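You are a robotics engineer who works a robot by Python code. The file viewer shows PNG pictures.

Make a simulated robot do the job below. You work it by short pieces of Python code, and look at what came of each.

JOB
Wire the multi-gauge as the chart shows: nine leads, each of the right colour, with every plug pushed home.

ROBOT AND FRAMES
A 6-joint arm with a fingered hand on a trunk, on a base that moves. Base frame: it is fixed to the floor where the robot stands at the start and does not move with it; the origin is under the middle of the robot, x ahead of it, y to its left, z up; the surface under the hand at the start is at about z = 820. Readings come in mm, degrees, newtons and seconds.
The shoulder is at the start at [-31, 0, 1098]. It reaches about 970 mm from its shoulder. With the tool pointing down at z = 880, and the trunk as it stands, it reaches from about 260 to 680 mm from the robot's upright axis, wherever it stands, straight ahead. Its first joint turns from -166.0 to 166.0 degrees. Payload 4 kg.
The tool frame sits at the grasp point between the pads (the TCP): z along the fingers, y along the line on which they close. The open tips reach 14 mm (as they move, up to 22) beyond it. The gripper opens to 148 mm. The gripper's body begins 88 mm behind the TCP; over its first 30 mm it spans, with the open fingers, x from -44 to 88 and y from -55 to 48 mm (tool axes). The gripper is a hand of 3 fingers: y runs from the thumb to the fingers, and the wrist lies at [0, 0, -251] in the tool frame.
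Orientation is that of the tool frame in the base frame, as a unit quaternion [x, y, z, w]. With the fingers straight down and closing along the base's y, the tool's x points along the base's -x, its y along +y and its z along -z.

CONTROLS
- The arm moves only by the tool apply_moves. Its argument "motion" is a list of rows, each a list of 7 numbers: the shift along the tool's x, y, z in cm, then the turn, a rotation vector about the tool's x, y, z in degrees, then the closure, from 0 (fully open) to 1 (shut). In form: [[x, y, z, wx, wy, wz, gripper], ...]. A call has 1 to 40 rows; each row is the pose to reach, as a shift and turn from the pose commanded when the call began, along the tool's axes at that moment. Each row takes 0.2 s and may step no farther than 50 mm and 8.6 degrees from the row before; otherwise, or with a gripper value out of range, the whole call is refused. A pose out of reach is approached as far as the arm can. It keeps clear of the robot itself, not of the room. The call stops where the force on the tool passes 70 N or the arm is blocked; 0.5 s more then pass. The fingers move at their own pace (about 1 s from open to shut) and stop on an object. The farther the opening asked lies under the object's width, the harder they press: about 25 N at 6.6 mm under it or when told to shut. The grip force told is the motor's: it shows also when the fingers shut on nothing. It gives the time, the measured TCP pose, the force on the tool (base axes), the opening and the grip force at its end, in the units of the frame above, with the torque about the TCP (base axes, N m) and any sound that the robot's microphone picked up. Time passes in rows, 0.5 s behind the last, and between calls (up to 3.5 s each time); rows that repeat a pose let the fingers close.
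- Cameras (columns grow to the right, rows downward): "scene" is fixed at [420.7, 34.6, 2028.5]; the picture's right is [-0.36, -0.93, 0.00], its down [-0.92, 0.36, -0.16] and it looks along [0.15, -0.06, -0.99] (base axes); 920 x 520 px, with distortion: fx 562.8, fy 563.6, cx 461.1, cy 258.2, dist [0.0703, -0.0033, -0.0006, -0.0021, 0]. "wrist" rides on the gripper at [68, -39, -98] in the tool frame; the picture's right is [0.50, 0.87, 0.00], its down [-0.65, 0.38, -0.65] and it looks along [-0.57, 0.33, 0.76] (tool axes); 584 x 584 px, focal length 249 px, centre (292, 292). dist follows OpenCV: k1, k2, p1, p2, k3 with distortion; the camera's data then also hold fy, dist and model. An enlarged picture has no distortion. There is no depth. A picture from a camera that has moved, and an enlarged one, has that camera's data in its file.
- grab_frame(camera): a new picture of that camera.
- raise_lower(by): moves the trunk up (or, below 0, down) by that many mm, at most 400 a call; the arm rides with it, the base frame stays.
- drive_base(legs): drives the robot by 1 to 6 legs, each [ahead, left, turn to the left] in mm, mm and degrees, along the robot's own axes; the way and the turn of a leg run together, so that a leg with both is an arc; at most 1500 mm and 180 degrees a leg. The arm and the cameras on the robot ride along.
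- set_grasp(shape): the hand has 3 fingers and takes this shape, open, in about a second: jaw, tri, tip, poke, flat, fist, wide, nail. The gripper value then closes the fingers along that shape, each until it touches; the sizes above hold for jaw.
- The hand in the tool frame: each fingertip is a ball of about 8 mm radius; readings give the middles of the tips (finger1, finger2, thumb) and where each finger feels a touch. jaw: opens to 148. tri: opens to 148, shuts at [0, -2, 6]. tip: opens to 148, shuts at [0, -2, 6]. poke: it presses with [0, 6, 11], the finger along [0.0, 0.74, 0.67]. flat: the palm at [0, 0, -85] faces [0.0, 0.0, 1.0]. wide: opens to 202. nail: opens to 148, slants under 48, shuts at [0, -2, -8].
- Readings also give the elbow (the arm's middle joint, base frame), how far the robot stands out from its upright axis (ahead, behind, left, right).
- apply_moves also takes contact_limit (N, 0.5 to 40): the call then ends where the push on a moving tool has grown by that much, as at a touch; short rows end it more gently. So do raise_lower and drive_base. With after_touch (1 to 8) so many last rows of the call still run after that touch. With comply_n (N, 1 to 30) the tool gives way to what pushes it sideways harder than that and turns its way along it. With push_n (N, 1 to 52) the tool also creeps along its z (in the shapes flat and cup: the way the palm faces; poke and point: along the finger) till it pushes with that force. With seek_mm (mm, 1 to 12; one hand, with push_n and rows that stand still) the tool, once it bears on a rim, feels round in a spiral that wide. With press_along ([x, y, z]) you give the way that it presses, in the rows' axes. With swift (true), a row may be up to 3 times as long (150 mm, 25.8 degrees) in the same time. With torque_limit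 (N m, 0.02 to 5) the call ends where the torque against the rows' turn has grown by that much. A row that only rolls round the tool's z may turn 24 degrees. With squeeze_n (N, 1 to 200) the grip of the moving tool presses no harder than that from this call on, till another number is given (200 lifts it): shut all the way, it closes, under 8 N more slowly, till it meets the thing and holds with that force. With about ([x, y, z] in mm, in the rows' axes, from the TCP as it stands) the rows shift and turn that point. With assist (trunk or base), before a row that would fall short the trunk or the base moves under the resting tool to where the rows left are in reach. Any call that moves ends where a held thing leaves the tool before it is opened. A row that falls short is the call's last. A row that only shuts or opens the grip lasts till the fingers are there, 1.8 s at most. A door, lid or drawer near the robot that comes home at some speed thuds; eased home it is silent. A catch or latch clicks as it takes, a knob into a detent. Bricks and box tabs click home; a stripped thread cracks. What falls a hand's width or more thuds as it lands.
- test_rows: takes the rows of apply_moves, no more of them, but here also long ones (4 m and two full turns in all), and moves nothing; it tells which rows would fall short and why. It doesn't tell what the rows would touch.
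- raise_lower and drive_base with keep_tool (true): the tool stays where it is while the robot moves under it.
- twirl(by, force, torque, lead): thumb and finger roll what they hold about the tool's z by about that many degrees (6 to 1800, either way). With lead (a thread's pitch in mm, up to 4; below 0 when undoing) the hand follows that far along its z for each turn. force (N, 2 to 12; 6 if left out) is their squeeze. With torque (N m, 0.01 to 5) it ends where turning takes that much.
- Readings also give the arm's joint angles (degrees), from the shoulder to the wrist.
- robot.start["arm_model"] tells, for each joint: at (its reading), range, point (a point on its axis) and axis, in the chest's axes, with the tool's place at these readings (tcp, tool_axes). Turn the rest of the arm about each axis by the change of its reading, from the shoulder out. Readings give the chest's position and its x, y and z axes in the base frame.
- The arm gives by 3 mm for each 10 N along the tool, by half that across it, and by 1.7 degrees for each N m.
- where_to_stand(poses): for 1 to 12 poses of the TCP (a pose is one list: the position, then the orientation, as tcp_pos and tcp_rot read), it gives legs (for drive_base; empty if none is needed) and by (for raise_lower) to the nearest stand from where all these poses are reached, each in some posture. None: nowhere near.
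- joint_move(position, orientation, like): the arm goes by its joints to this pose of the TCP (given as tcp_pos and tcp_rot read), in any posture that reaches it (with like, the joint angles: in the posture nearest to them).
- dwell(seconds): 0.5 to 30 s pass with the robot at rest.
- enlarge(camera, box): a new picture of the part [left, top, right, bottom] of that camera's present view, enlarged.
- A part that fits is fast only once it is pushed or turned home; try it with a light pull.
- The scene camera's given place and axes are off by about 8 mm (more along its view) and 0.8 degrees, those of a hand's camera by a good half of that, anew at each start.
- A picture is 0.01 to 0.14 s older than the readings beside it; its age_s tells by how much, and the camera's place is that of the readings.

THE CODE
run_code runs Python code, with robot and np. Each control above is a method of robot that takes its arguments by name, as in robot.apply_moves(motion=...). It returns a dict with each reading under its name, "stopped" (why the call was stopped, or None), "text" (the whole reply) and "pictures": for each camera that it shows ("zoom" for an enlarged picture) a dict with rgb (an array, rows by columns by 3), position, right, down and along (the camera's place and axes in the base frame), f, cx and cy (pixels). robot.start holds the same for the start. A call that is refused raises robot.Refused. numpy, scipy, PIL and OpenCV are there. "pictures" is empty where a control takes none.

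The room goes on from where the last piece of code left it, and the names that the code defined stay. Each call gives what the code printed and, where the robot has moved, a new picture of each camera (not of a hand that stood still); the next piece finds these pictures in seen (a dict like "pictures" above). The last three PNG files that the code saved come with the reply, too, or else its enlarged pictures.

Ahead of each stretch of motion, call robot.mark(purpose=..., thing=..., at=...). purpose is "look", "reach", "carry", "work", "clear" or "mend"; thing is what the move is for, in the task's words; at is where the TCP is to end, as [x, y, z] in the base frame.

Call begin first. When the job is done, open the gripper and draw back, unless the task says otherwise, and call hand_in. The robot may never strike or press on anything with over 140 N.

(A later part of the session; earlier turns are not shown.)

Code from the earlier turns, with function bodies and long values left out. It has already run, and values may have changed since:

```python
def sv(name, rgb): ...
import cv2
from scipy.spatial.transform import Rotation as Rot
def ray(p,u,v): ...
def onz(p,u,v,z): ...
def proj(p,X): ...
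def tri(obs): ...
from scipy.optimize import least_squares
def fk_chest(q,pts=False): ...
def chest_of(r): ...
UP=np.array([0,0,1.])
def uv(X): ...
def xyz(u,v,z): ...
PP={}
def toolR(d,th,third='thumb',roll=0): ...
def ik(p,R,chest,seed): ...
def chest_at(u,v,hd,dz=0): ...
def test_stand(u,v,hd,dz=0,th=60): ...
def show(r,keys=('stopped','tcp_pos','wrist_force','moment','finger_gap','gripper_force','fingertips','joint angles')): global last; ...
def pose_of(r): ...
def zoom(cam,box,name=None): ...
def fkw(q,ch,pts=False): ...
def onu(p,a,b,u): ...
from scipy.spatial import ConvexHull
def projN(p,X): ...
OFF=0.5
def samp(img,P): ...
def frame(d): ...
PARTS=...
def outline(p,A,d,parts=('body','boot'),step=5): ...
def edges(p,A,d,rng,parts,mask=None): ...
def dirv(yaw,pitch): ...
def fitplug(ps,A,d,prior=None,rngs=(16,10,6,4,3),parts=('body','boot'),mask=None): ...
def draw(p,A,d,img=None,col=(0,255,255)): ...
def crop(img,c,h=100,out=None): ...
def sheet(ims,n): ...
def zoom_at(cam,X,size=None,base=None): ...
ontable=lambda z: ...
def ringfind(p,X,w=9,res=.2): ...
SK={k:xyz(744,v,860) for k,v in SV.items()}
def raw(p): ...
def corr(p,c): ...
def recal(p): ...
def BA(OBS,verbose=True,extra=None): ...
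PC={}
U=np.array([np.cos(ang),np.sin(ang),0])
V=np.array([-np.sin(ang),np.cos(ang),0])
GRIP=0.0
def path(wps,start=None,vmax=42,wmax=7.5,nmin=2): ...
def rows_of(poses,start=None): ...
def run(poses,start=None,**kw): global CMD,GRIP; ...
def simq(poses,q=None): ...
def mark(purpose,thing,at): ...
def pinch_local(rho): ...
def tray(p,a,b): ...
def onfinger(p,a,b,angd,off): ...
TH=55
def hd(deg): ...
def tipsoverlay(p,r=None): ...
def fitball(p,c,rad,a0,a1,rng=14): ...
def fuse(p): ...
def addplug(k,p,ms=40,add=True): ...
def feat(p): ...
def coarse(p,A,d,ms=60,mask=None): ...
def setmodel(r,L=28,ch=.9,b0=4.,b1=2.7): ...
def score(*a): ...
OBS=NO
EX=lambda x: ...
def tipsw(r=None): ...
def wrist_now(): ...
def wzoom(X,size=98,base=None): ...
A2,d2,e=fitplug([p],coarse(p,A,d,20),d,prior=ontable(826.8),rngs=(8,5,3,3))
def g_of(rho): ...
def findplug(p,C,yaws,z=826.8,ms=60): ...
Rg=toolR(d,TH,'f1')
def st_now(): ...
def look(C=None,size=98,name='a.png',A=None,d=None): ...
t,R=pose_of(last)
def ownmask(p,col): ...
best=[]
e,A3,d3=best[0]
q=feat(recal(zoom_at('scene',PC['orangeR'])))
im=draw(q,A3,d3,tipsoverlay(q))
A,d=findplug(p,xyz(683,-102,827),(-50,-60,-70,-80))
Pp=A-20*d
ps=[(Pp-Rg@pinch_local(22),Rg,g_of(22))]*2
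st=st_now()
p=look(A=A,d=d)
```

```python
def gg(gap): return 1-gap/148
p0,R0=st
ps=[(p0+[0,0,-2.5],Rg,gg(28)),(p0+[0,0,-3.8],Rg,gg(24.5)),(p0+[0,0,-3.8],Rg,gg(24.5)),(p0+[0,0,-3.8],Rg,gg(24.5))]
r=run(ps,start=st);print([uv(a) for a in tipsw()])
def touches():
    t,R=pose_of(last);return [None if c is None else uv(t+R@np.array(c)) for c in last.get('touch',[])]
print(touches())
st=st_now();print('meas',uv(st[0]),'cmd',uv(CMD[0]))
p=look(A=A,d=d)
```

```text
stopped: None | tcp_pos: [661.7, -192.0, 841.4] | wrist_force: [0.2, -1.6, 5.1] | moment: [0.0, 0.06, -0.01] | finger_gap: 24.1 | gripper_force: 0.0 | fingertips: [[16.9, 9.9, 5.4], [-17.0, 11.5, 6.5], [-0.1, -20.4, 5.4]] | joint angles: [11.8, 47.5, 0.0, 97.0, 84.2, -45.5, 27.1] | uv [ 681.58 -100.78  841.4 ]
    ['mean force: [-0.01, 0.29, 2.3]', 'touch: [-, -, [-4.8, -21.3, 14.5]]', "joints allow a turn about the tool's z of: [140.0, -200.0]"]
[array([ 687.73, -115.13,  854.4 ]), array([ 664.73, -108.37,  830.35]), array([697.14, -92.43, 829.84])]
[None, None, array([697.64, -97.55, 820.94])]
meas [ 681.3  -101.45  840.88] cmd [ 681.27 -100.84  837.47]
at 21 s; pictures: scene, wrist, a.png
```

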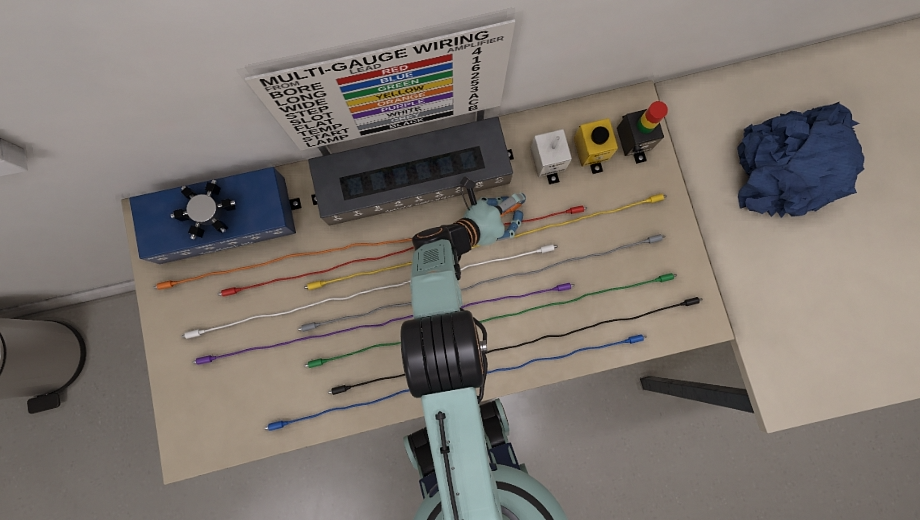

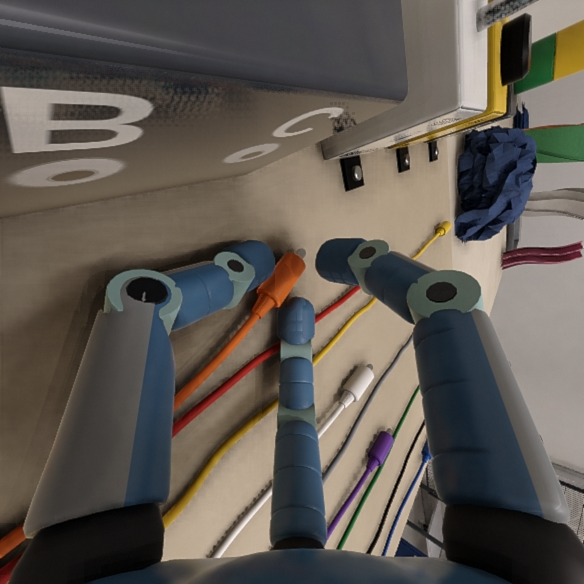

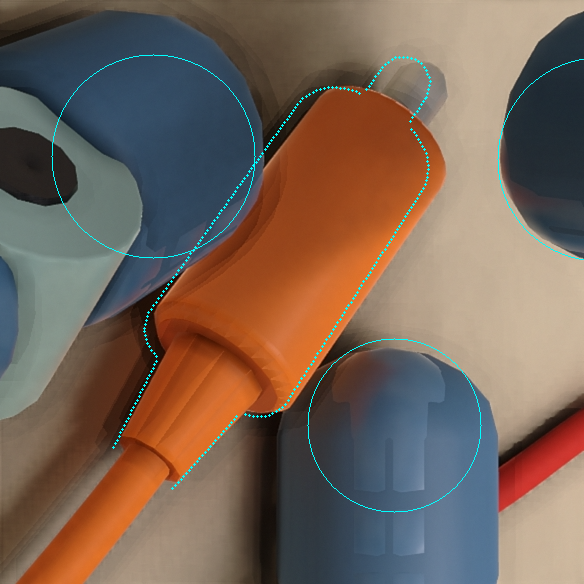

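```python
ps=[(CMD[0],Rg,gg(20.5))]*3
r=run(ps,start=CMD);print([uv(a) for a in tipsw()]);print(touches())
st=st_now();print('meas',uv(st[0]),'cmd',uv(CMD[0]))
p=look(A=A,d=d)
```

```text
stopped: None | tcp_pos: [662.4, -192.0, 840.3] | wrist_force: [1.3, 0.2, 4.5] | moment: [0.01, 0.0, 0.0] | finger_gap: 18.7 | gripper_force: 0.0 | fingertips: [[15.5, 9.2, 5.9], [-15.8, 10.0, 7.7], [0.1, -17.8, 5.5]] | joint angles: [11.8, 47.6, 0.0, 96.9, 84.2, -45.5, 27.1] | uv [ 682.28 -100.68  840.3 ]
    ['mean force: [0.29, -0.2, 2.81]', 'touch: [-, -, [-5.5, -19.7, 15.0]]', "joints allow a turn about the tool's z of: [140.0, -200.0]"]
[array([ 688.14, -114.63,  851.74]), array([ 667.63, -108.57,  828.8 ]), array([696.23, -94.04, 829.9 ])]
[None, None, array([696.95, -98.62, 819.72])]
meas [ 682.22 -101.89  839.66] cmd [ 681.27 -100.84  837.47]
at 22 s; pictures: scene, wrist, a.png
```

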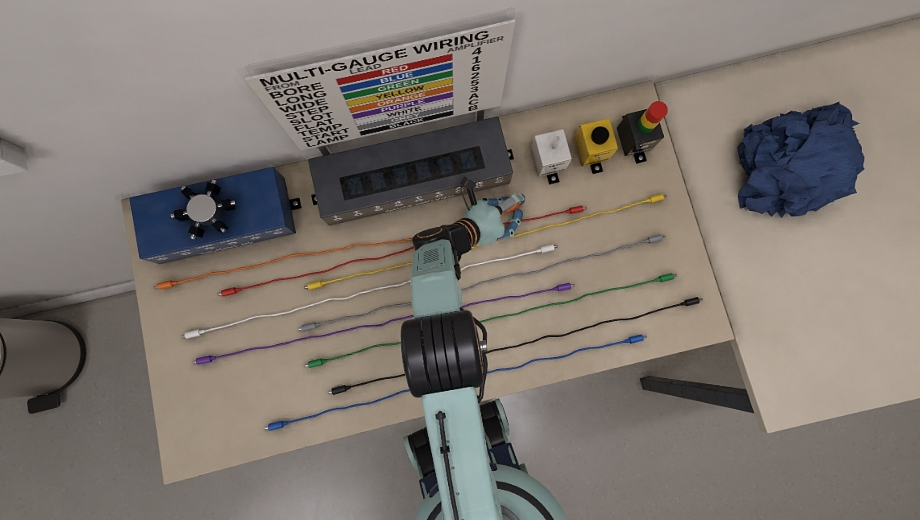

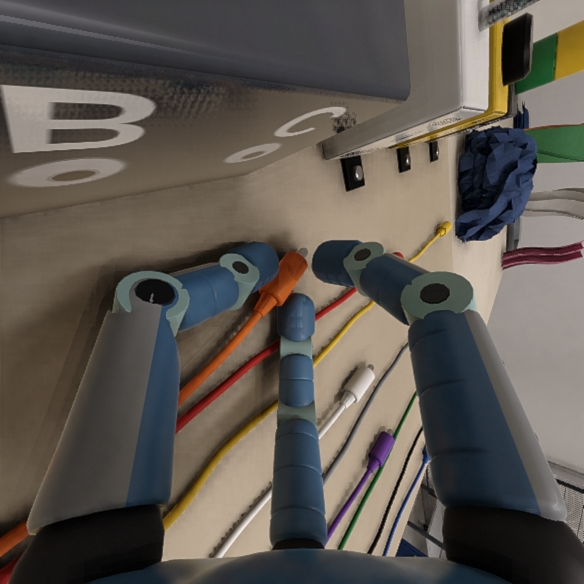

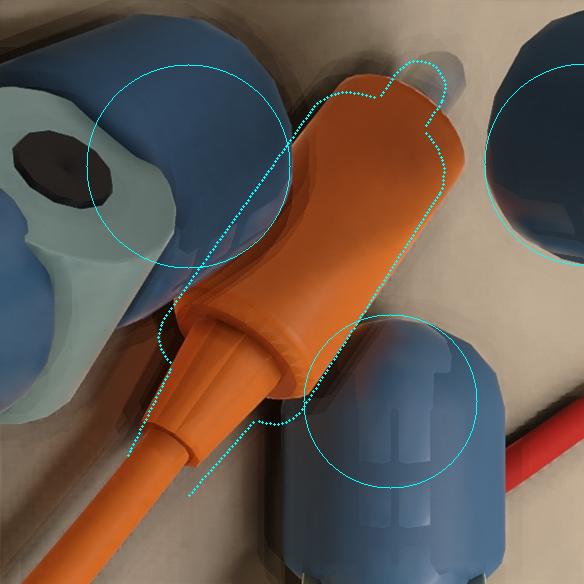

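```python
ps=[(CMD[0],Rg,gg(17))]*3
r=run(ps,start=CMD);print([uv(a) for a in tipsw()]);print(touches())
st=st_now();print('meas',uv(st[0]),'cmd',uv(CMD[0]))
p=look(A=A,d=d)
```

```text
stopped: None | tcp_pos: [662.3, -192.3, 839.5] | wrist_force: [-0.7, -1.4, 2.0] | moment: [-0.01, 0.13, 0.02] | finger_gap: 15.7 | gripper_force: 0.0 | fingertips: [[13.7, 8.6, 6.2], [-14.5, 8.6, 5.8], [0.5, -16.4, 5.6]] | joint angles: [11.8, 47.6, 0.0, 97.0, 84.3, -45.4, 27.0] | uv [ 682.22 -100.99  839.5 ]
    ['mean force: [-0.36, -0.26, 3.1]', 'touch: [-, -, [-5.1, -14.1, 11.0]]', "joints allow a turn about the tool's z of: [140.0, -200.0]"]
[array([ 687.42, -114.35,  849.23]), array([ 668.75, -106.93,  829.44]), array([695.51, -95.36, 829.9 ])]
[None, None, array([692.03, -99.41, 823.79])]
meas [ 682.11 -101.12  839.12] cmd [ 681.27 -100.84  837.47]
at 23 s; pictures: scene, wrist, a.png
```

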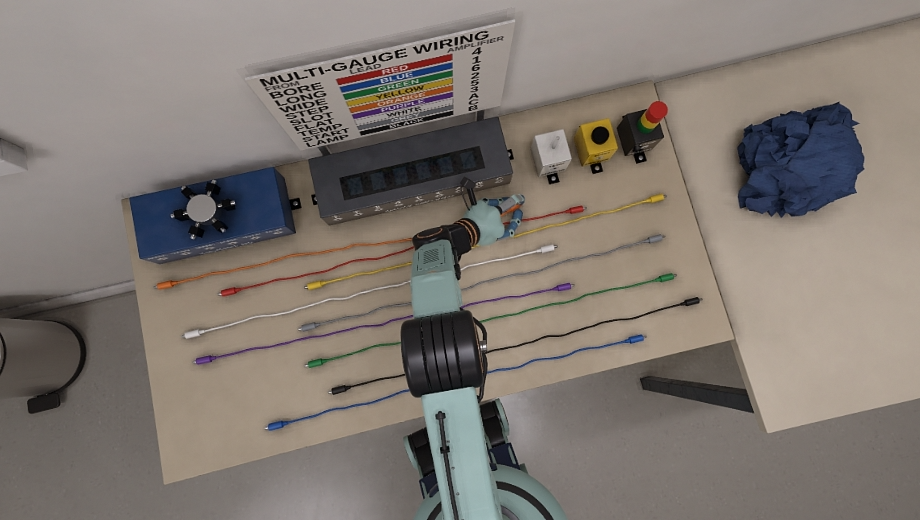

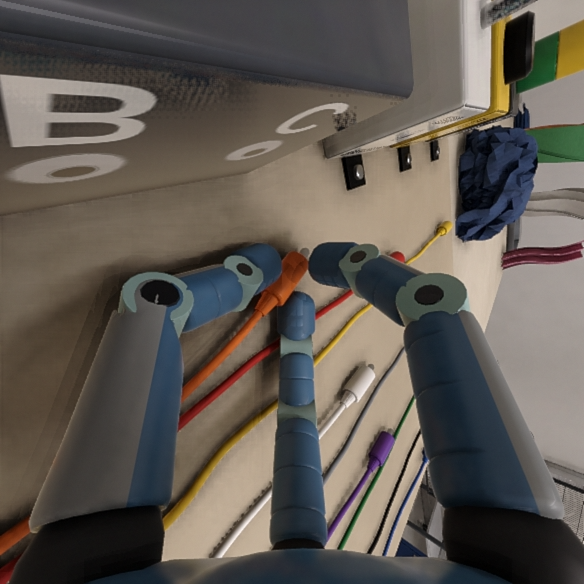

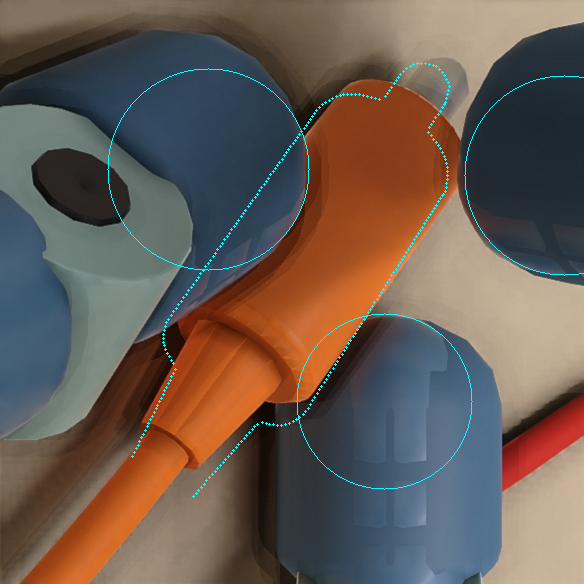

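```python
FA=np.radians([30,150,270])
def fingermask(p,r=None,which=(0,2),rad=11.8):
    r=r or last;t,R=p['tool'];m=np.zeros(p['rgb'].shape[:2],np.uint8)
    for i in which:
        tip=np.array(r['fingertips'][i]);e=np.array([np.cos(FA[i]),np.sin(FA[i]),0])
        for s in np.linspace(.08,2.2,24):
            X=t+R@(tip+s*(e*19-np.array([0,0,19.])));c=projN(p,X)[0];z=(X-p['position'])@p['along']
            cv2.circle(m,(int(c[0]),int(c[1])),int(rad*p['f']/z),1,-1)
    p['fm']=m
    return lambda P: m[np.clip(P[:,1].astype(int),0,m.shape[0]-1),np.clip(P[:,0].astype(int),0,m.shape[1]-1)]==0
def fithand(p,A,d,yaws=(0,),pits=(0,),ms=40,w=.1,show_=True):
    m=fingermask(p);best=[]
    for dy in yaws:
        for dp in pits:
            d0=dirv(np.arctan2(d[1],d[0])+np.radians(dy),np.arcsin(d[2])+np.radians(dp));A0=A-14*d+14*d0
            A0=coarse(p,A0,d0,ms,m)
            A3,d3,e=fitplug([p],A0,d0,prior=lambda A,d:(A-A0)*w,rngs=(14,9,6,4,3),parts=('body','boot','pin'),mask=m);best.append((e,A3,d3))
    best.sort(key=lambda a:a[0])
    if show_:
        for e,A3,d3 in best[:3]: print(round(e,2),'front',uv(A3),'rear',uv(A3-28*d3),'yaw,pitch',np.degrees([np.arctan2(d3@V,d3@U),np.arcsin(d3[2])]))
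    return best[0][1],best[0][2]
def rel(A,d):
    a,b=frame(d)
    for n,T in zip(('f1','f2','th'),tipsw()): print(n,'s',round(-(T-A)@d,1),'left',round((T-A)@a,1),'up',round((T-A)@b,1),end=' | ')
    print()
A3,d3=fithand(p,A+2*d,d,(0,5),(-8,0));rel(A3,d3);sv('a.png',draw(p,A3,d3))
```

```text
0.56 front [ 690.17 -121.27  827.49] rear [676.78 -96.99 823.61] yaw,pitch [-61.13   7.96]
0.62 front [ 689.9  -117.91  828.93] rear [681.64 -91.31 831.83] yaw,pitch [-72.76  -5.94]
0.76 front [ 688.83 -122.75  823.56] rear [677.85 -97.73 829.67] yaw,pitch [-66.31 -12.61]
f1 s 4.3 left 0.9 up 22.6 | f2 s 22.4 left -11.8 up 5.1 | th s 19.6 left 17.2 up 5.2 |
at 23 s; pictures: a.png
```

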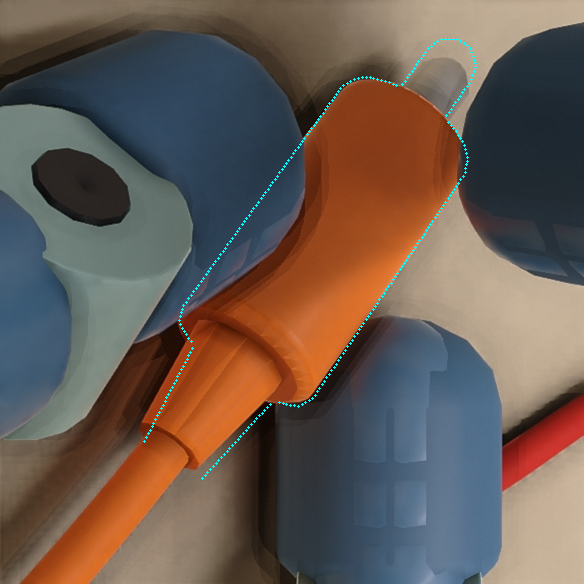

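```python
def gradmaps(p,sig):
    sm=cv2.GaussianBlur(feat(p)['ft'],(0,0),sig);return cv2.Sobel(sm,cv2.CV_32F,1,0)/8*sig,cv2.Sobel(sm,cv2.CV_32F,0,1)/8*sig
rng_=np.random.default_rng(0)
def searchpose(p,M,d0,x0,sd,m,prior_sd,iters=((7,6000),(5,4000),(3,3000),(2,2000),(1.3,2000)),keep=40):
    """x = (s of pinch behind the front, left, up of the axis at the pinch, yaw, pitch)"""
    a0,b0=frame(d0);y0=np.arctan2(d0[1],d0[0]);p0=np.arcsin(d0[2])
    def pose(X):
        y=y0+np.radians(X[:,3]);q=p0+np.radians(X[:,4]);D=np.c_[np.cos(y)*np.cos(q),np.sin(y)*np.cos(q),np.sin(q)]
        a=np.c_[-np.sin(y),np.cos(y),0*y];b=np.cross(D,a)
        return M+X[:,1:2]*a0+X[:,2:3]*b0+X[:,:1]*D,D,a,b
    x0=np.array(x0,float);sd=np.array(sd,float);X=x0+rng_.normal(size=(iters[0][1],5))*sd;cur=x0
    for it,(sig,n) in enumerate(iters):
        gx,gy=gradmaps(p,sig);h,w=gx.shape[:2]
        A,D,a,b=pose(cur[None]);O=outline(p,A[0],D[0],('body','boot','pin'),7)
        A,D,a,b=pose(X)
        P3=A[:,None]-O[None,:,:1]*D[:,None]+O[None,:,1:2]*a[:,None]+O[None,:,2:3]*b[:,None]
        P=projN(p,P3.reshape(-1,3));ok=m(P)&(P[:,0]>1)&(P[:,0]<w-2)&(P[:,1]>1)&(P[:,1]<h-2)
        I=np.clip(np.round(P-OFF).astype(int),0,[w-1,h-1]);N=np.tile(O[:,3:],(len(X),1))
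        g=np.linalg.norm(gx[I[:,1],I[:,0]]*N[:,:1]+gy[I[:,1],I[:,0]]*N[:,1:],axis=1)
        g=np.where(ok,np.sqrt(np.minimum(g,14)),1.3).reshape(len(X),-1)
        sc=g.mean(1)-.012*(((X-x0)/prior_sd)**2).sum(1)
        top=X[np.argsort(-sc)[:keep]];cur=top[0]
        if it+1<len(iters):
            n=iters[it+1][1];C=np.cov(top.T)*.35+np.diag((sd*.04)**2)
            X=np.r_[top,top[rng_.integers(0,keep,n)]+rng_.multivariate_normal(np.zeros(5),C,n)]
    A,D,a,b=pose(cur[None]);return A[0],D[0],cur,sc.max()
def fithand(p,d0,s0=21,up0=-2.5,sd=(3,1,2.5,7,8),psd=(6,1.2,4,15,20),say=True):
    m=fingermask(p);t,R=p['tool'];T=np.array(last['fingertips']);M=t+R@(T[1]+T[2])/2
    A,d,x,sc=searchpose(p,M,d0,(s0,0,up0,0,0),sd,m,np.array(psd))
    def prior(A,d):
        a,b=frame(d);return np.array([(A-M)@a/1.2*1.5])
    A,d,e=fitplug([p],A,d,prior=prior,rngs=(6,4,3),parts=('body','boot','pin'),mask=m)
    if say: print('x',x,'sc',round(sc,2),'e',round(e,2),'front',uv(A),'yaw,pitch',np.degrees([np.arctan2(d@V,d@U),np.arcsin(d[2])]));rel(A,d)
    return A,d
import time;t0=time.time()
A3,d3=fithand(p,d);print(time.time()-t0);sv('a.png',draw(p,A3,d3))
```

```text
x [19.5   1.23 -0.32 -4.04 -1.02] sc 2.39 e 0.68 front [ 689.85 -118.22  828.8 ] yaw,pitch [-72.22  -5.04]
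f1 s 6.2 left -1.1 up 20.0 | f2 s 17.2 left -16.6 up -0.9 | th s 20.1 left 12.4 up -0.7 | 
1.5522048473358154
at 23 s; pictures: a.png
```

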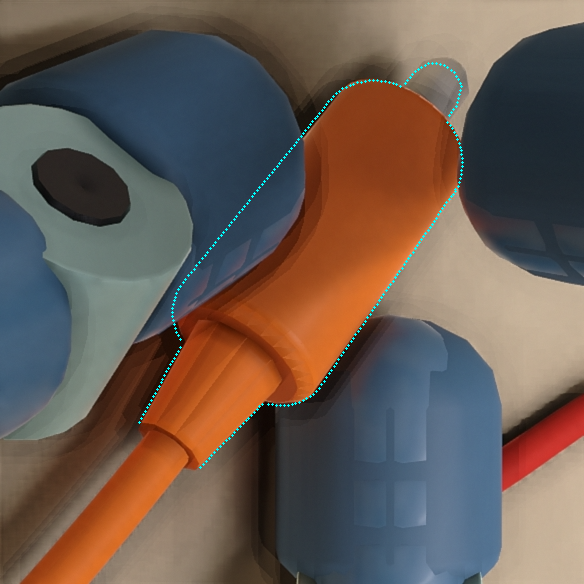

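```python
ps=[(CMD[0],Rg,gg(13.5))]*3
r=run(ps,start=CMD);print([uv(a) for a in tipsw()]);print(touches())
st=st_now();print('meas',uv(st[0]),'cmd',uv(CMD[0]))
p=look();A3,d3=fithand(p,d);sv('a.png',draw(p,A3,d3))
```

```text
stopped: None | tcp_pos: [661.6, -192.8, 838.8] | wrist_force: [0.3, -0.4, -0.2] | moment: [0.0, -0.02, -0.01] | finger_gap: 13.2 | gripper_force: 2.4 | fingertips: [[8.1, 4.9, 3.5], [-10.2, 8.8, 5.0], [-0.4, -15.8, 6.3]] | joint angles: [11.8, 47.7, 0.0, 96.9, 84.1, -45.4, 27.3] | uv [ 681.59 -101.58  838.8 ]
    ['mean force: [-0.42, -0.22, 0.59]', 'touch: [-, [-9.3, 3.1, 5.7], [-4.0, -10.1, 7.9]]', "joints allow a turn about the tool's z of: [140.0, -200.0]"]
[array([ 684.75, -109.26,  844.55]), array([ 670.54, -108.11,  832.33]), array([694.1 , -96.59, 828.4 ])]
[None, array([ 675.23, -105.39,  830.22]), array([ 688.39, -100.35,  827.28])]
meas [ 681.5  -101.43  838.55] cmd [ 681.27 -100.84  837.47]
x [19.45  0.27 -0.51 -1.42 -1.69] sc 2.2 e 0.74 front [ 690.57 -118.19  830.58] yaw,pitch [-67.09  -1.25]
f1 s 10.8 left -1.9 up 13.7 | f2 s 17.1 left -14.5 up 1.4 | th s 18.5 left 11.7 up -2.6 |
at 24 s; pictures: scene, wrist, a.png
```

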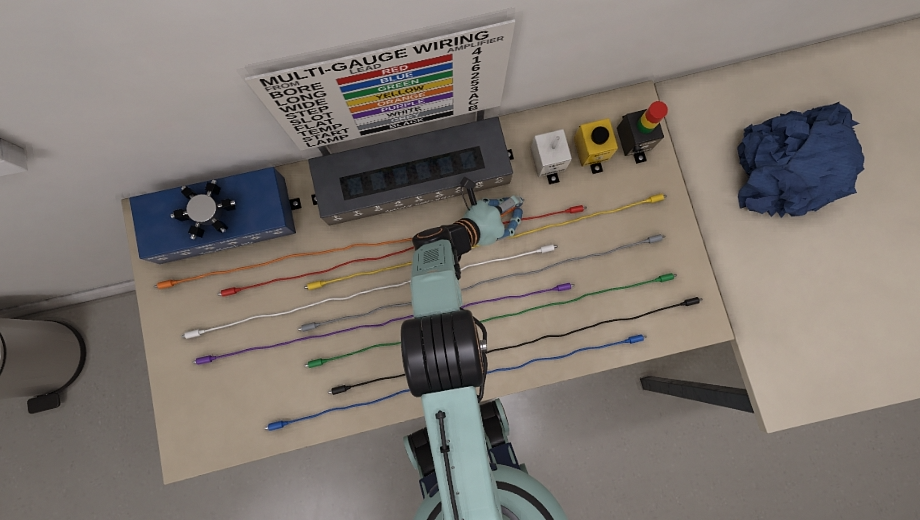

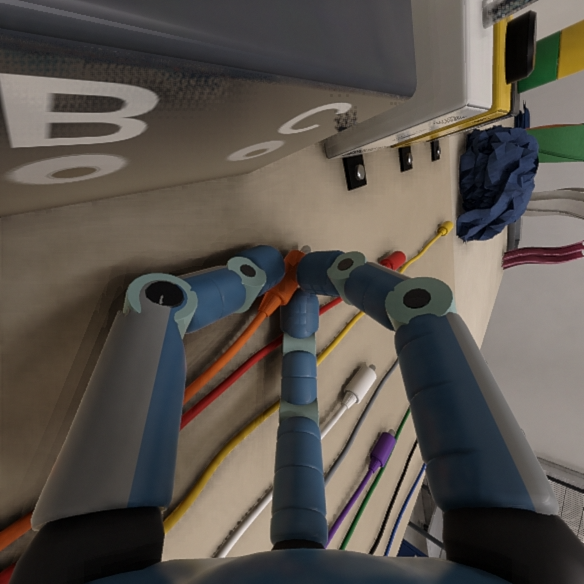

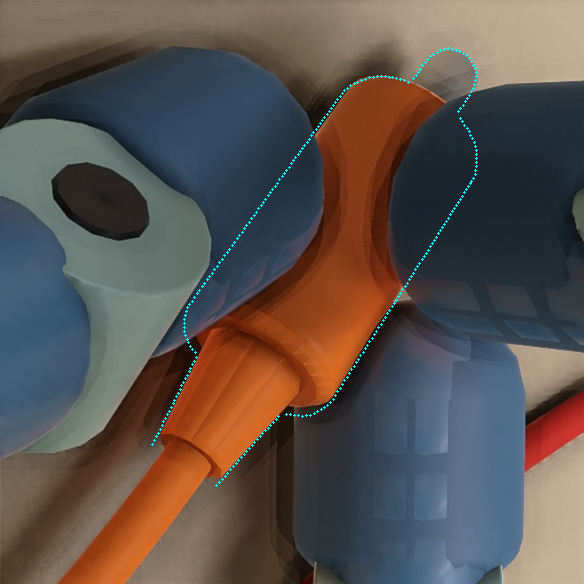

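```python
ps=[(CMD[0]+[0,0,z],Rg,1.0) for z in (1,2,3,3,3,3)]
r=run(ps,start=CMD,squeeze_n=7);print([uv(a) for a in tipsw()]);print(touches())
st=st_now();print('meas',uv(st[0]),'cmd',uv(CMD[0]))
p=look();A3,d3=fithand(p,d,s0=19,up0=0);sv('a.png',draw(p,A3,d3))
```

```text
stopped: None | tcp_pos: [662.3, -193.2, 843.0] | wrist_force: [0.0, 0.2, -0.3] | moment: [0.0, 0.01, 0.04] | finger_gap: 11.5 | gripper_force: 4.9 | fingertips: [[4.5, 3.1, 2.8], [-9.0, 9.1, 5.1], [0.4, -14.3, 6.4]] | joint angles: [11.9, 47.3, 0.0, 97.1, 84.3, -45.4, 26.9] | uv [ 682.34 -101.89  843.  ]
    ['mean force: [-0.09, 0.06, -0.13]', 'touch: [[-1.0, 1.8, 6.3], [-8.2, 2.9, 6.0], [-3.2, -9.1, 5.8]]', "joints allow a turn about the tool's z of: [140.0, -200.0]"]
[array([ 684.12, -107.02,  845.86]), array([ 671.91, -108.97,  837.45]), array([694.39, -98.09, 833.73])]
[array([ 682.52, -107.46,  839.42]), array([ 676.93, -106.07,  834.94]), array([688.3 , -99.89, 833.66])]
meas [ 682.36 -102.41  842.17] cmd [ 681.27 -100.84  840.47]
x [19.    0.46 -1.22  0.16 -2.11] sc 2.09 e 0.75 front [ 691.45 -120.11  833.15] yaw,pitch [-67.35  -4.8 ]
f1 s 15.9 left -1.7 up 11.4 | f2 s 18.1 left -13.7 up 2.8 | th s 19.2 left 11.2 up -1.0 |
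at 26 s; pictures: scene, wrist, a.png
```

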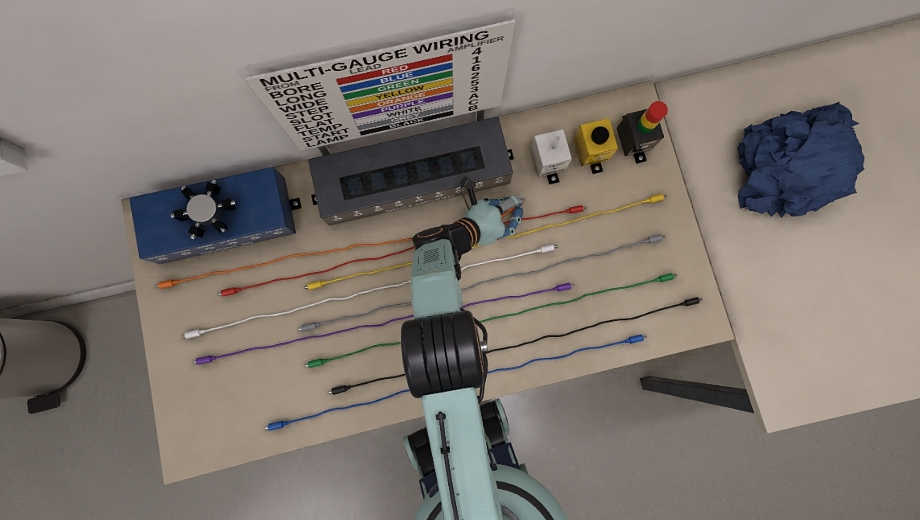

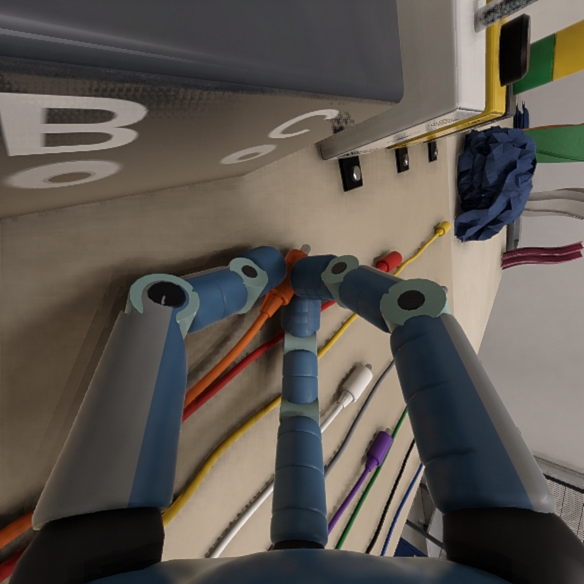

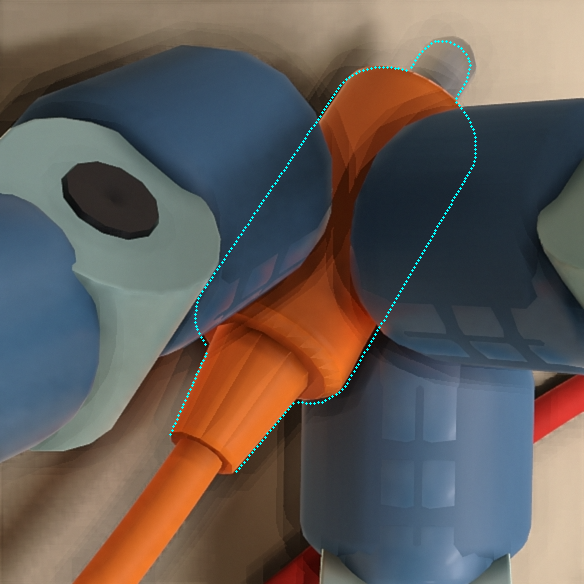

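```python
ps=[(CMD[0],Rg,1.0)]*6
r=run(ps,start=CMD,squeeze_n=12);print([uv(a) for a in tipsw()]);print(touches())
st=st_now();print('meas',uv(st[0]),'cmd',uv(CMD[0]))
p=look();A3,d3=fithand(p,d,s0=19,up0=0);sv('a.png',draw(p,A3,d3))
```

```text
stopped: None | tcp_pos: [662.0, -190.4, 842.9] | wrist_force: [-0.6, 0.2, 2.4] | moment: [-0.01, 0.01, -0.01] | finger_gap: 8.3 | gripper_force: 0.0 | fingertips: [[4.1, 0.5, 1.9], [-4.3, 7.1, 3.9], [-0.3, -8.7, 5.5]] | joint angles: [11.8, 47.3, 0.0, 97.1, 84.4, -45.4, 26.9] | uv [681.66 -99.15 842.9 ]
    ['mean force: [0.31, 0.24, 1.51]', "joints allow a turn about the tool's z of: [140.0, -200.0]"]
[array([ 684.64, -101.92,  844.93]), array([ 675.29, -105.32,  840.55]), array([689.18, -97.93, 835.96])]
[]
meas [ 681.62 -100.35  842.25] cmd [ 681.27 -100.84  840.47]
x [18.44  0.16 -9.09  7.53 -1.32] sc 1.65 e 0.56 front [ 692.08 -118.07  828.3 ] yaw,pitch [-57.83  -0.71]
f1 s 17.8 left 2.3 up 16.4 | f2 s 19.9 left -7.4 up 12.0 | th s 18.7 left 8.3 up 7.4 |
at 28 s; pictures: scene, wrist, a.png
```

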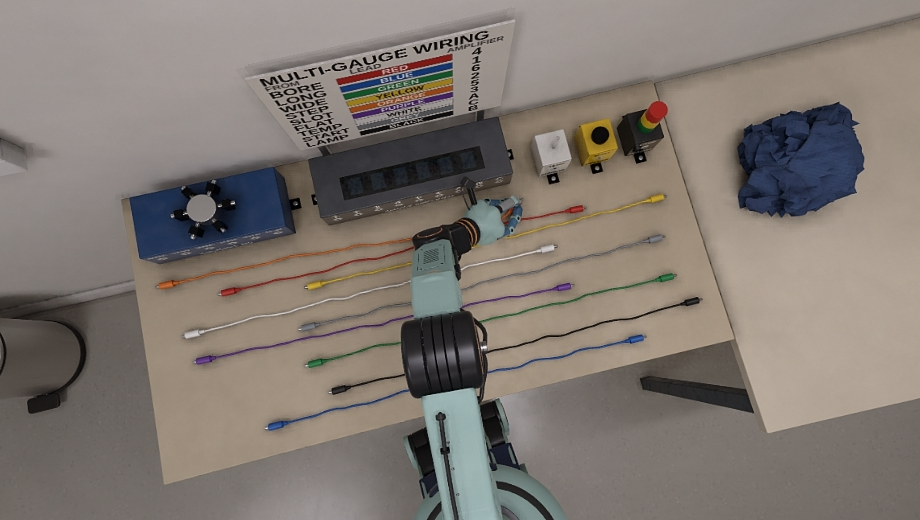

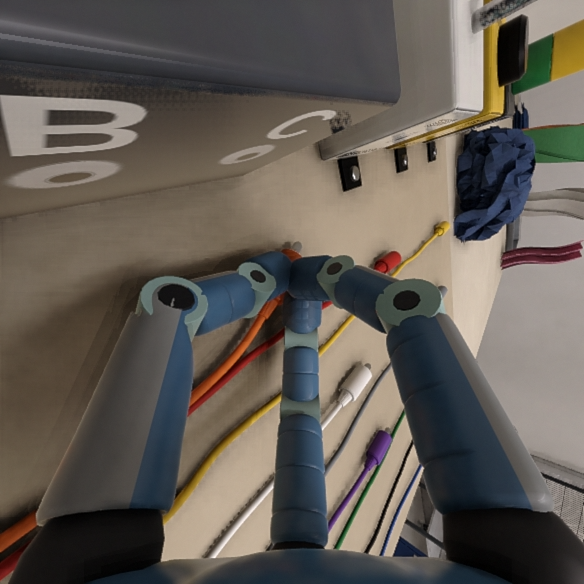

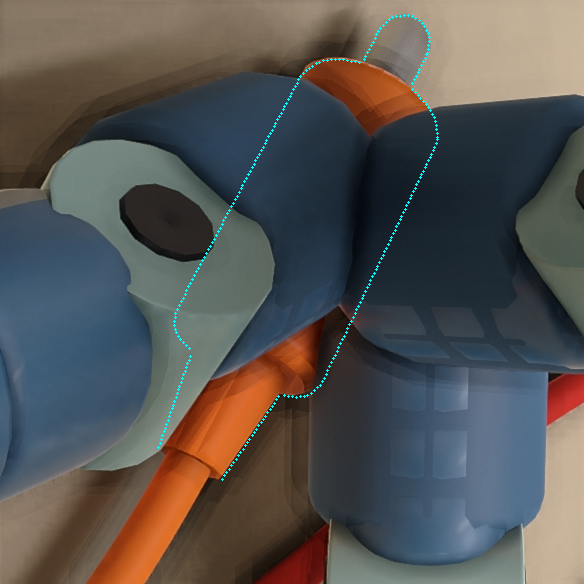

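```python
ps=[(CMD[0]+[0,0,1.5],Rg,gg(20)),(CMD[0]+[0,0,3],Rg,gg(31)),(CMD[0]+[0,0,3],Rg,gg(31))]
r=run(ps,start=CMD,squeeze_n=3);print([uv(a) for a in tipsw()])
st=st_now();print('meas',uv(st[0]),'cmd',uv(CMD[0]))
p=wzoom(xyz(684,-104,827));A,d=findplug(p,xyz(684,-104,827),(-50,-60,-70));sv('a.png',draw(p,A,d,tipsoverlay(p)))
MV=[(p,A,d)]
```

```text
stopped: None | tcp_pos: [661.0, -193.0, 844.1] | wrist_force: [0.3, 0.8, 0.6] | moment: [0.05, 0.01, -0.02] | finger_gap: 31.3 | gripper_force: 0.1 | fingertips: [[20.0, 11.6, 5.8], [-20.6, 10.6, 6.4], [0.1, -23.6, 6.6]] | joint angles: [11.9, 47.0, 0.0, 97.2, 84.5, -45.4, 26.7] | uv [ 681.02 -101.86  844.1 ]
    ["joints allow a turn about the tool's z of: [140.0, -200.0]"]
[array([ 688.21, -118.36,  859.74]), array([ 662.39, -107.91,  830.17]), array([699.26, -92.47, 830.7 ])]
meas [ 681.27 -101.96  843.61] cmd [ 681.27 -100.84  843.47]
plug [ 690.91 -122.3   826.83] yaw -65.2 e 0.62
at 28 s; pictures: scene, wrist, a.png
```

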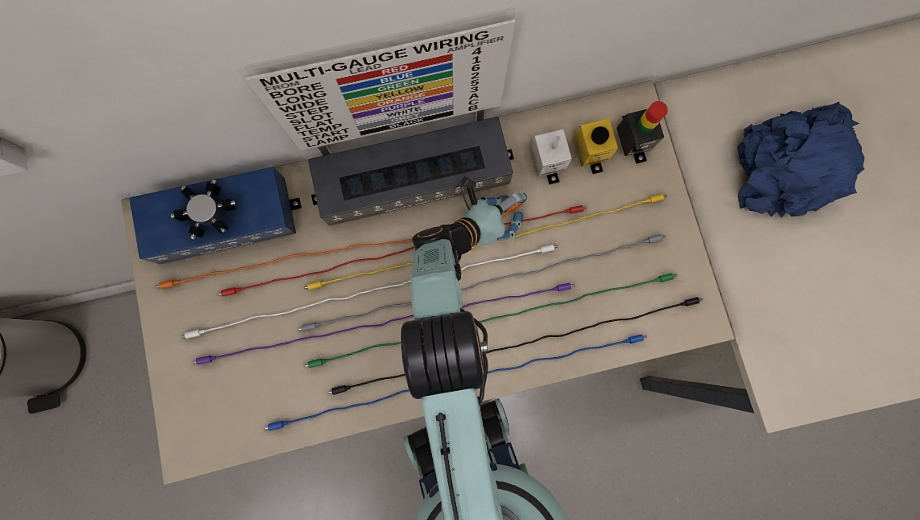

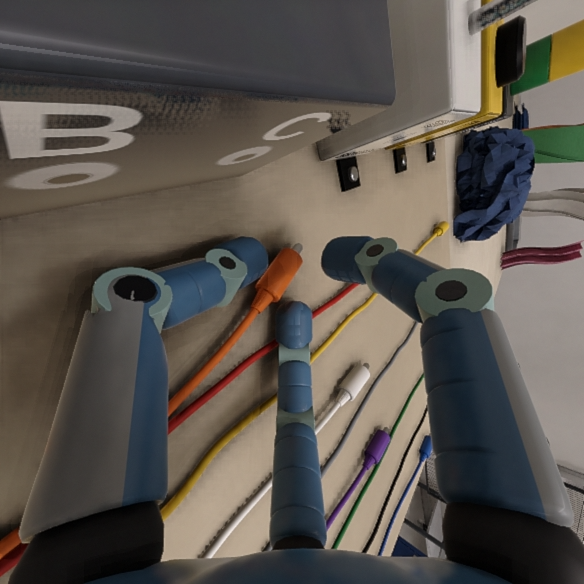

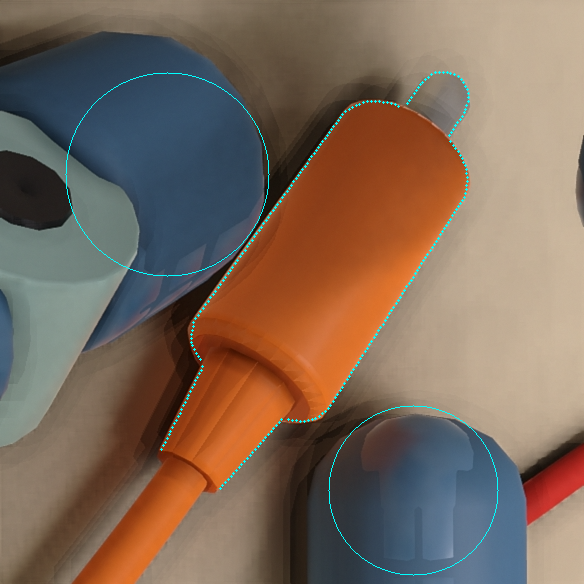

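```python
def setmodel2(m):
    r,L,ch,b0,b1,Lb,rp,Lp,chf=m
    PARTS['body']=[(0,r-chf),(chf*.3,r-chf*.3),(chf,r),(L-ch,r),(L-ch*.3,r-ch*.3),(L,r-ch)];PARTS['boot']=[(L,b0),(L+Lb,b1)]
    PARTS['pin']=[(0,rp),(-Lp+rp,rp),(-Lp+rp*.5,rp*.866),(-Lp+rp*.134,rp*.5),(-Lp,.05)]
o=OBS[-1];MV.append((feat(recal(o[1])),*fitplug([o[1]],A2,d2,prior=ontable(826.8),rngs=(8,5,3))[:2]))
for o in OBS:
    if 'tool' in o[1] and o[0] in('orangeR','blueR','redR','purpleR') and o[1]['f']>1400 and o is not OBS[-1]:
        A_,d_=PP[o[0]] if o[0]!='orangeR' else (A2,d2)
        A_=coarse(o[1],A_,d_,14);A0=A_.copy();MV.append((o[1],*fitplug([o[1]],A_,d_,prior=lambda A,d:np.r_[(A-A0)*.5,d[2]*300],rngs=(8,5,3))[:2]))
print(len(MV))
def edgeobs(p,A,d):
    O,Q=edges(p,A,d,5,('body','boot','pin'));return Q
def sil_dist(p,A,d,Q):
    a,b=frame(d);ph=np.linspace(0,2*np.pi,48,endpoint=False);D=[]
    for k in PARTS:
        L=np.array([[s,r*np.cos(t),r*np.sin(t)] for s,r in PARTS[k] for t in ph])
        eq=ConvexHull(projN(p,A-L[:,:1]*d+L[:,1:2]*a+L[:,2:]*b)).equations;D.append((Q@eq[:,:2].T+eq[:,2]).max(1))
    return np.min(D,0)
m=np.array([6.92,28,1.4,4.3,2.9,10,2.5,9.5,1.4]);poses=np.array([np.r_[A_[:2],np.arctan2(d_[1],d_[0]),A_[2]] for p_,A_,d_ in MV])
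for it in range(2):
    setmodel2(m);Qs=[edgeobs(p_,np.r_[x[:2],x[3]],dirv(x[2],0)) for (p_,_,_),x in zip(MV,poses)]
    def f(x):
        setmodel2(x[:9]);r=[]
        for (p_,A_,_),y,Q in zip(MV,x[9:].reshape(-1,4),Qs): r+= [sil_dist(p_,np.r_[y[:2],y[3]],dirv(y[2],0),Q),[(y[3]-826.9)*6]]
        return np.concatenate(r)
    s=least_squares(f,np.r_[m,poses.ravel()],loss='cauchy',f_scale=1.0,diff_step=1e-5,max_nfev=15);m=s.x[:9];poses=s.x[9:].reshape(-1,4);print(m,np.median(np.abs(s.fun)))
setmodel2(m);MODEL=m
sv('a.png',np.hstack([draw(MV[i][0],np.r_[poses[i][:2],poses[i][3]],dirv(poses[i][2],0)) for i in (0,1)]))
```

```text
9
[ 6.95 28.    1.59  4.45  2.85 10.13  2.21  9.75  0.98] 0.3649041239609119
[ 6.97 28.09  1.81  4.48  0.77 22.9   2.15  9.75  1.02] 0.34673715740456146
at 28 s; pictures: a.png
```

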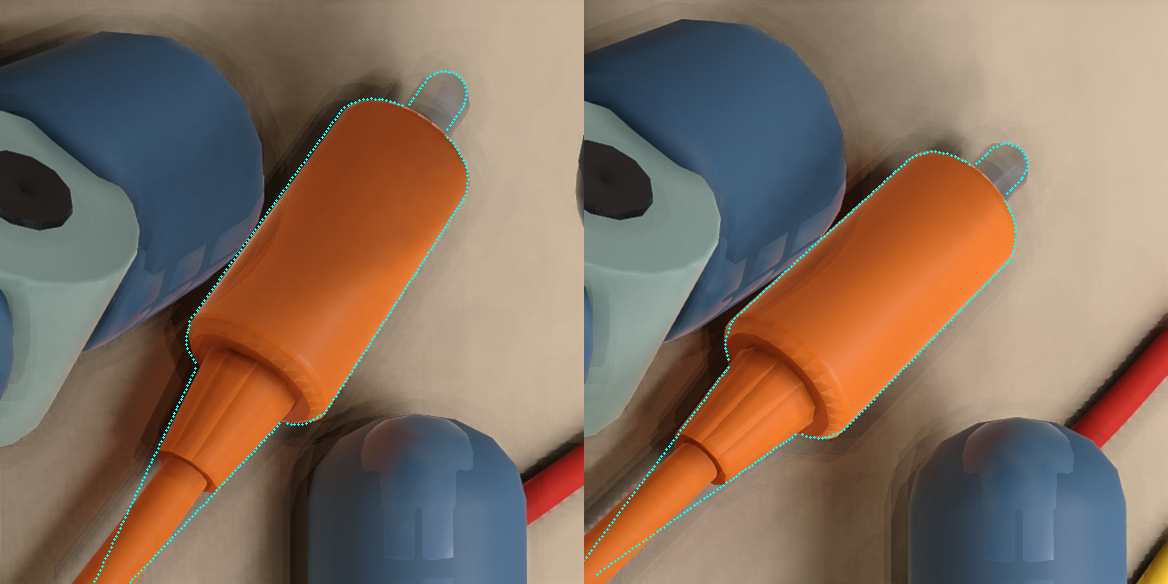

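```python
MODEL=[6.97,28,1.65,4.45,2.85,10,2.35,9.8,1.0];setmodel2(MODEL)
A,d=findplug(p,A-14*d,(-65,),ms=10)
Rg=toolR(d,TH,'f1');Pp=A-19.5*d;Pp[2]=829.2
def rho_of(gap): return gap/2+8
st=st_now()
mark('mend','orange lead, right plug: grip anew',Pp-Rg@pinch_local(16))
ps=[(Pp-Rg@pinch_local(rho_of(g)),Rg,gg(g)) for g in (31,27,23.5,20,16.5)]
ps+=[(ps[-1][0],Rg,gg(13))]*3
r=run(ps,start=st,squeeze_n=3);print([uv(a) for a in tipsw()]);print(touches())
st=st_now();print('meas',uv(st[0]),'cmd',uv(CMD[0]))
p=look();A3,d3=fithand(p,d,s0=19,up0=0);sv('a.png',draw(p,A3,d3))
```

```text
plug [ 690.94 -121.73  826.95] yaw -65.2 e 0.88
stopped: None | tcp_pos: [663.6, -194.8, 840.8] | wrist_force: [-0.3, 0.2, 0.5] | moment: [-0.02, 0.0, 0.0] | finger_gap: 18.3 | gripper_force: 2.7 | fingertips: [[11.1, 5.7, 3.7], [-12.9, 7.5, 4.7], [0.5, -15.1, 5.4]] | joint angles: [12.3, 47.2, 0.0, 97.5, 82.8, -44.3, 27.6] | uv [ 683.84 -103.29  840.8 ]
    ['mean force: [0.42, -0.02, -0.24]', 'touch: [-, [-11.4, 1.1, 5.6], [-5.5, -10.2, 6.6]]', "joints allow a turn about the tool's z of: [140.0, -200.0]"]
[array([ 688.6 , -112.34,  848.86]), array([ 671.94, -108.26,  831.95]), array([696.14, -98.01, 831.95])]
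[None, array([ 677.52, -105.31,  829.91]), array([ 689.32, -100.47,  828.97])]
meas [ 683.8  -103.14  840.31] cmd [ 682.66 -103.79  839.3 ]
x [18.98  0.83 -1.99 -1.29 -1.82] sc 2.29 e 0.71 front [ 692.34 -119.87  829.01] yaw,pitch [-66.62  -1.96]
f1 s 9.1 left -0.4 up 19.5 | f2 s 18.8 left -14.1 up 2.3 | th s 18.6 left 12.2 up 2.3 |
at 31 s; pictures: scene, wrist, a.png
```

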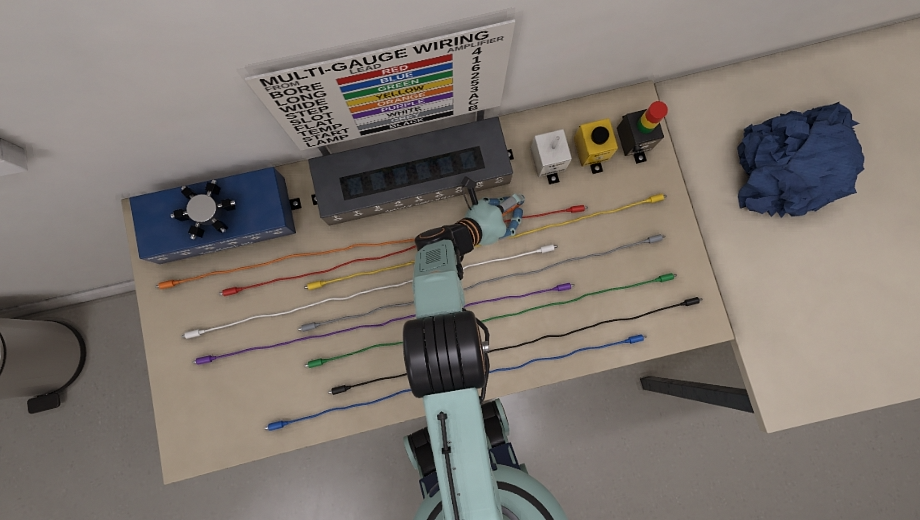

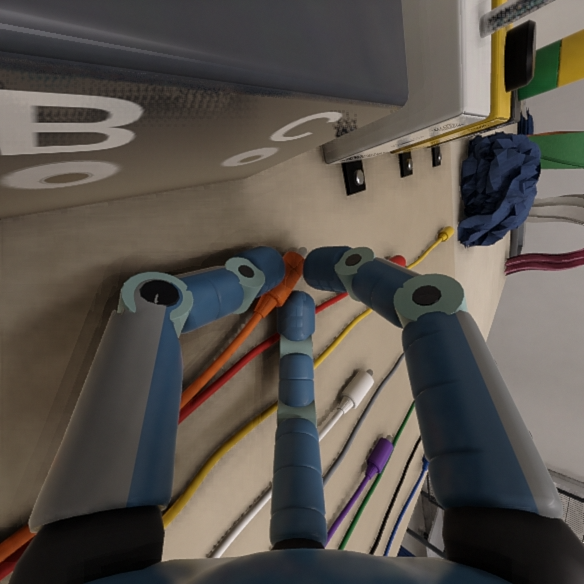

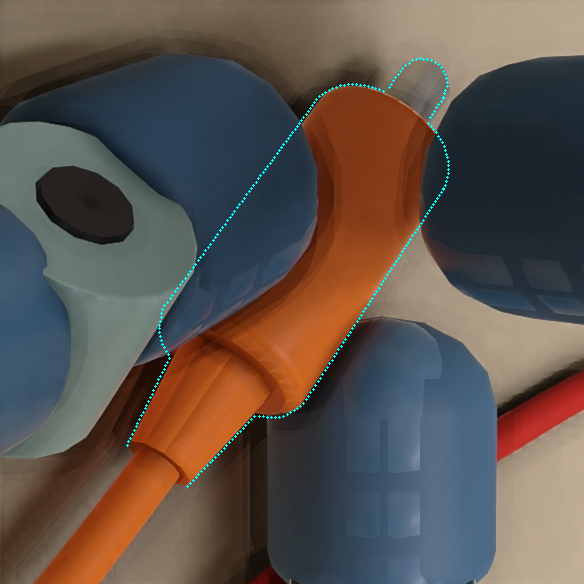

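```python
def Rz(deg): return Rot.from_euler('z',deg,degrees=True).as_matrix()
def yaw_of(d): return np.degrees(np.arctan2(d@V,d@U))
def inhand(p,A,d):
    t,R=p['tool'];return R.T@(A-t),R.T@d
def tool_for(A,R,At): return A-R@At
def level_R(R,dt,yaw,pitch=0):
    """turn R the least so that the held plug points along yaw/pitch, keeping the hand upright"""
    d=R@dt;R1=Rz(yaw-yaw_of(d))@R;d=R1@dt;a,b=frame(d)
    return Rot.from_rotvec(a*(np.arcsin(d[2])-np.radians(pitch))).as_matrix()@R1
At,dt=inhand(p,A3,d3);print(At,dt)
R0=st[1];S=SK['5']
Rend=level_R(R0,dt,0)
wp=[(xyz(683,-100,862),level_R(R0,dt,-55)),(xyz(682,25,872),level_R(R0,dt,-15)),(S-U*22,Rend)]
ps=path([(tool_for(a,R,At),R,GRIP) for a,R in wp],start=st,vmax=28,wmax=6)
print(len(ps),simq(ps)[:,-2:].max(0))
mark('carry','orange lead to amplifier 5',tool_for(S,Rend,At))
r=run(ps,start=st);print(touches())
st=st_now();print('meas',uv(st[0]),'cmd',uv(CMD[0]))
p=look(size=110);A3,d3=fithand(p,U,s0=19,up0=-2,sd=(3,1,2.5,8,12));sv('a.png',draw(p,A3,d3))
```

```text
[ 1.75  0.17 21.85] [0.46 0.29 0.84]
14 [8.87 0.  ]
stopped: None | tcp_pos: [700.8, 1.1, 867.8] | wrist_force: [0.0, 0.4, 0.1] | moment: [-0.01, -0.02, 0.0] | finger_gap: 18.5 | gripper_force: 3.1 | fingertips: [[11.1, 5.7, 3.7], [-12.9, 7.5, 4.7], [0.5, -15.1, 5.4]] | joint angles: [12.5, 36.9, 0.0, 121.7, -8.7, -44.5, 64.3] | uv [694.22  95.84 867.8 ]
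    ['touch: [-, [-12.1, -0.3, 5.9], [-5.1, -9.7, 6.0]]', "joints allow a turn about the tool's z of: [100.0, -230.0]"]
[None, array([693.48,  90.  , 855.69]), array([694.04, 101.66, 856.75])]
meas [694.09  95.48 867.41] cmd [694.24  94.14 870.33]
x [20.34 -0.34 -3.84  2.97  5.48] sc 2.38 e 0.65 front [715.02  96.04 856.21] yaw,pitch [3.11 5.46]
f1 s 8.9 left 1.2 up 20.9 | f2 s 20.9 left -12.0 up 4.8 | th s 19.4 left 14.2 up 4.5 |
at 34 s; pictures: scene, wrist, a.png
```

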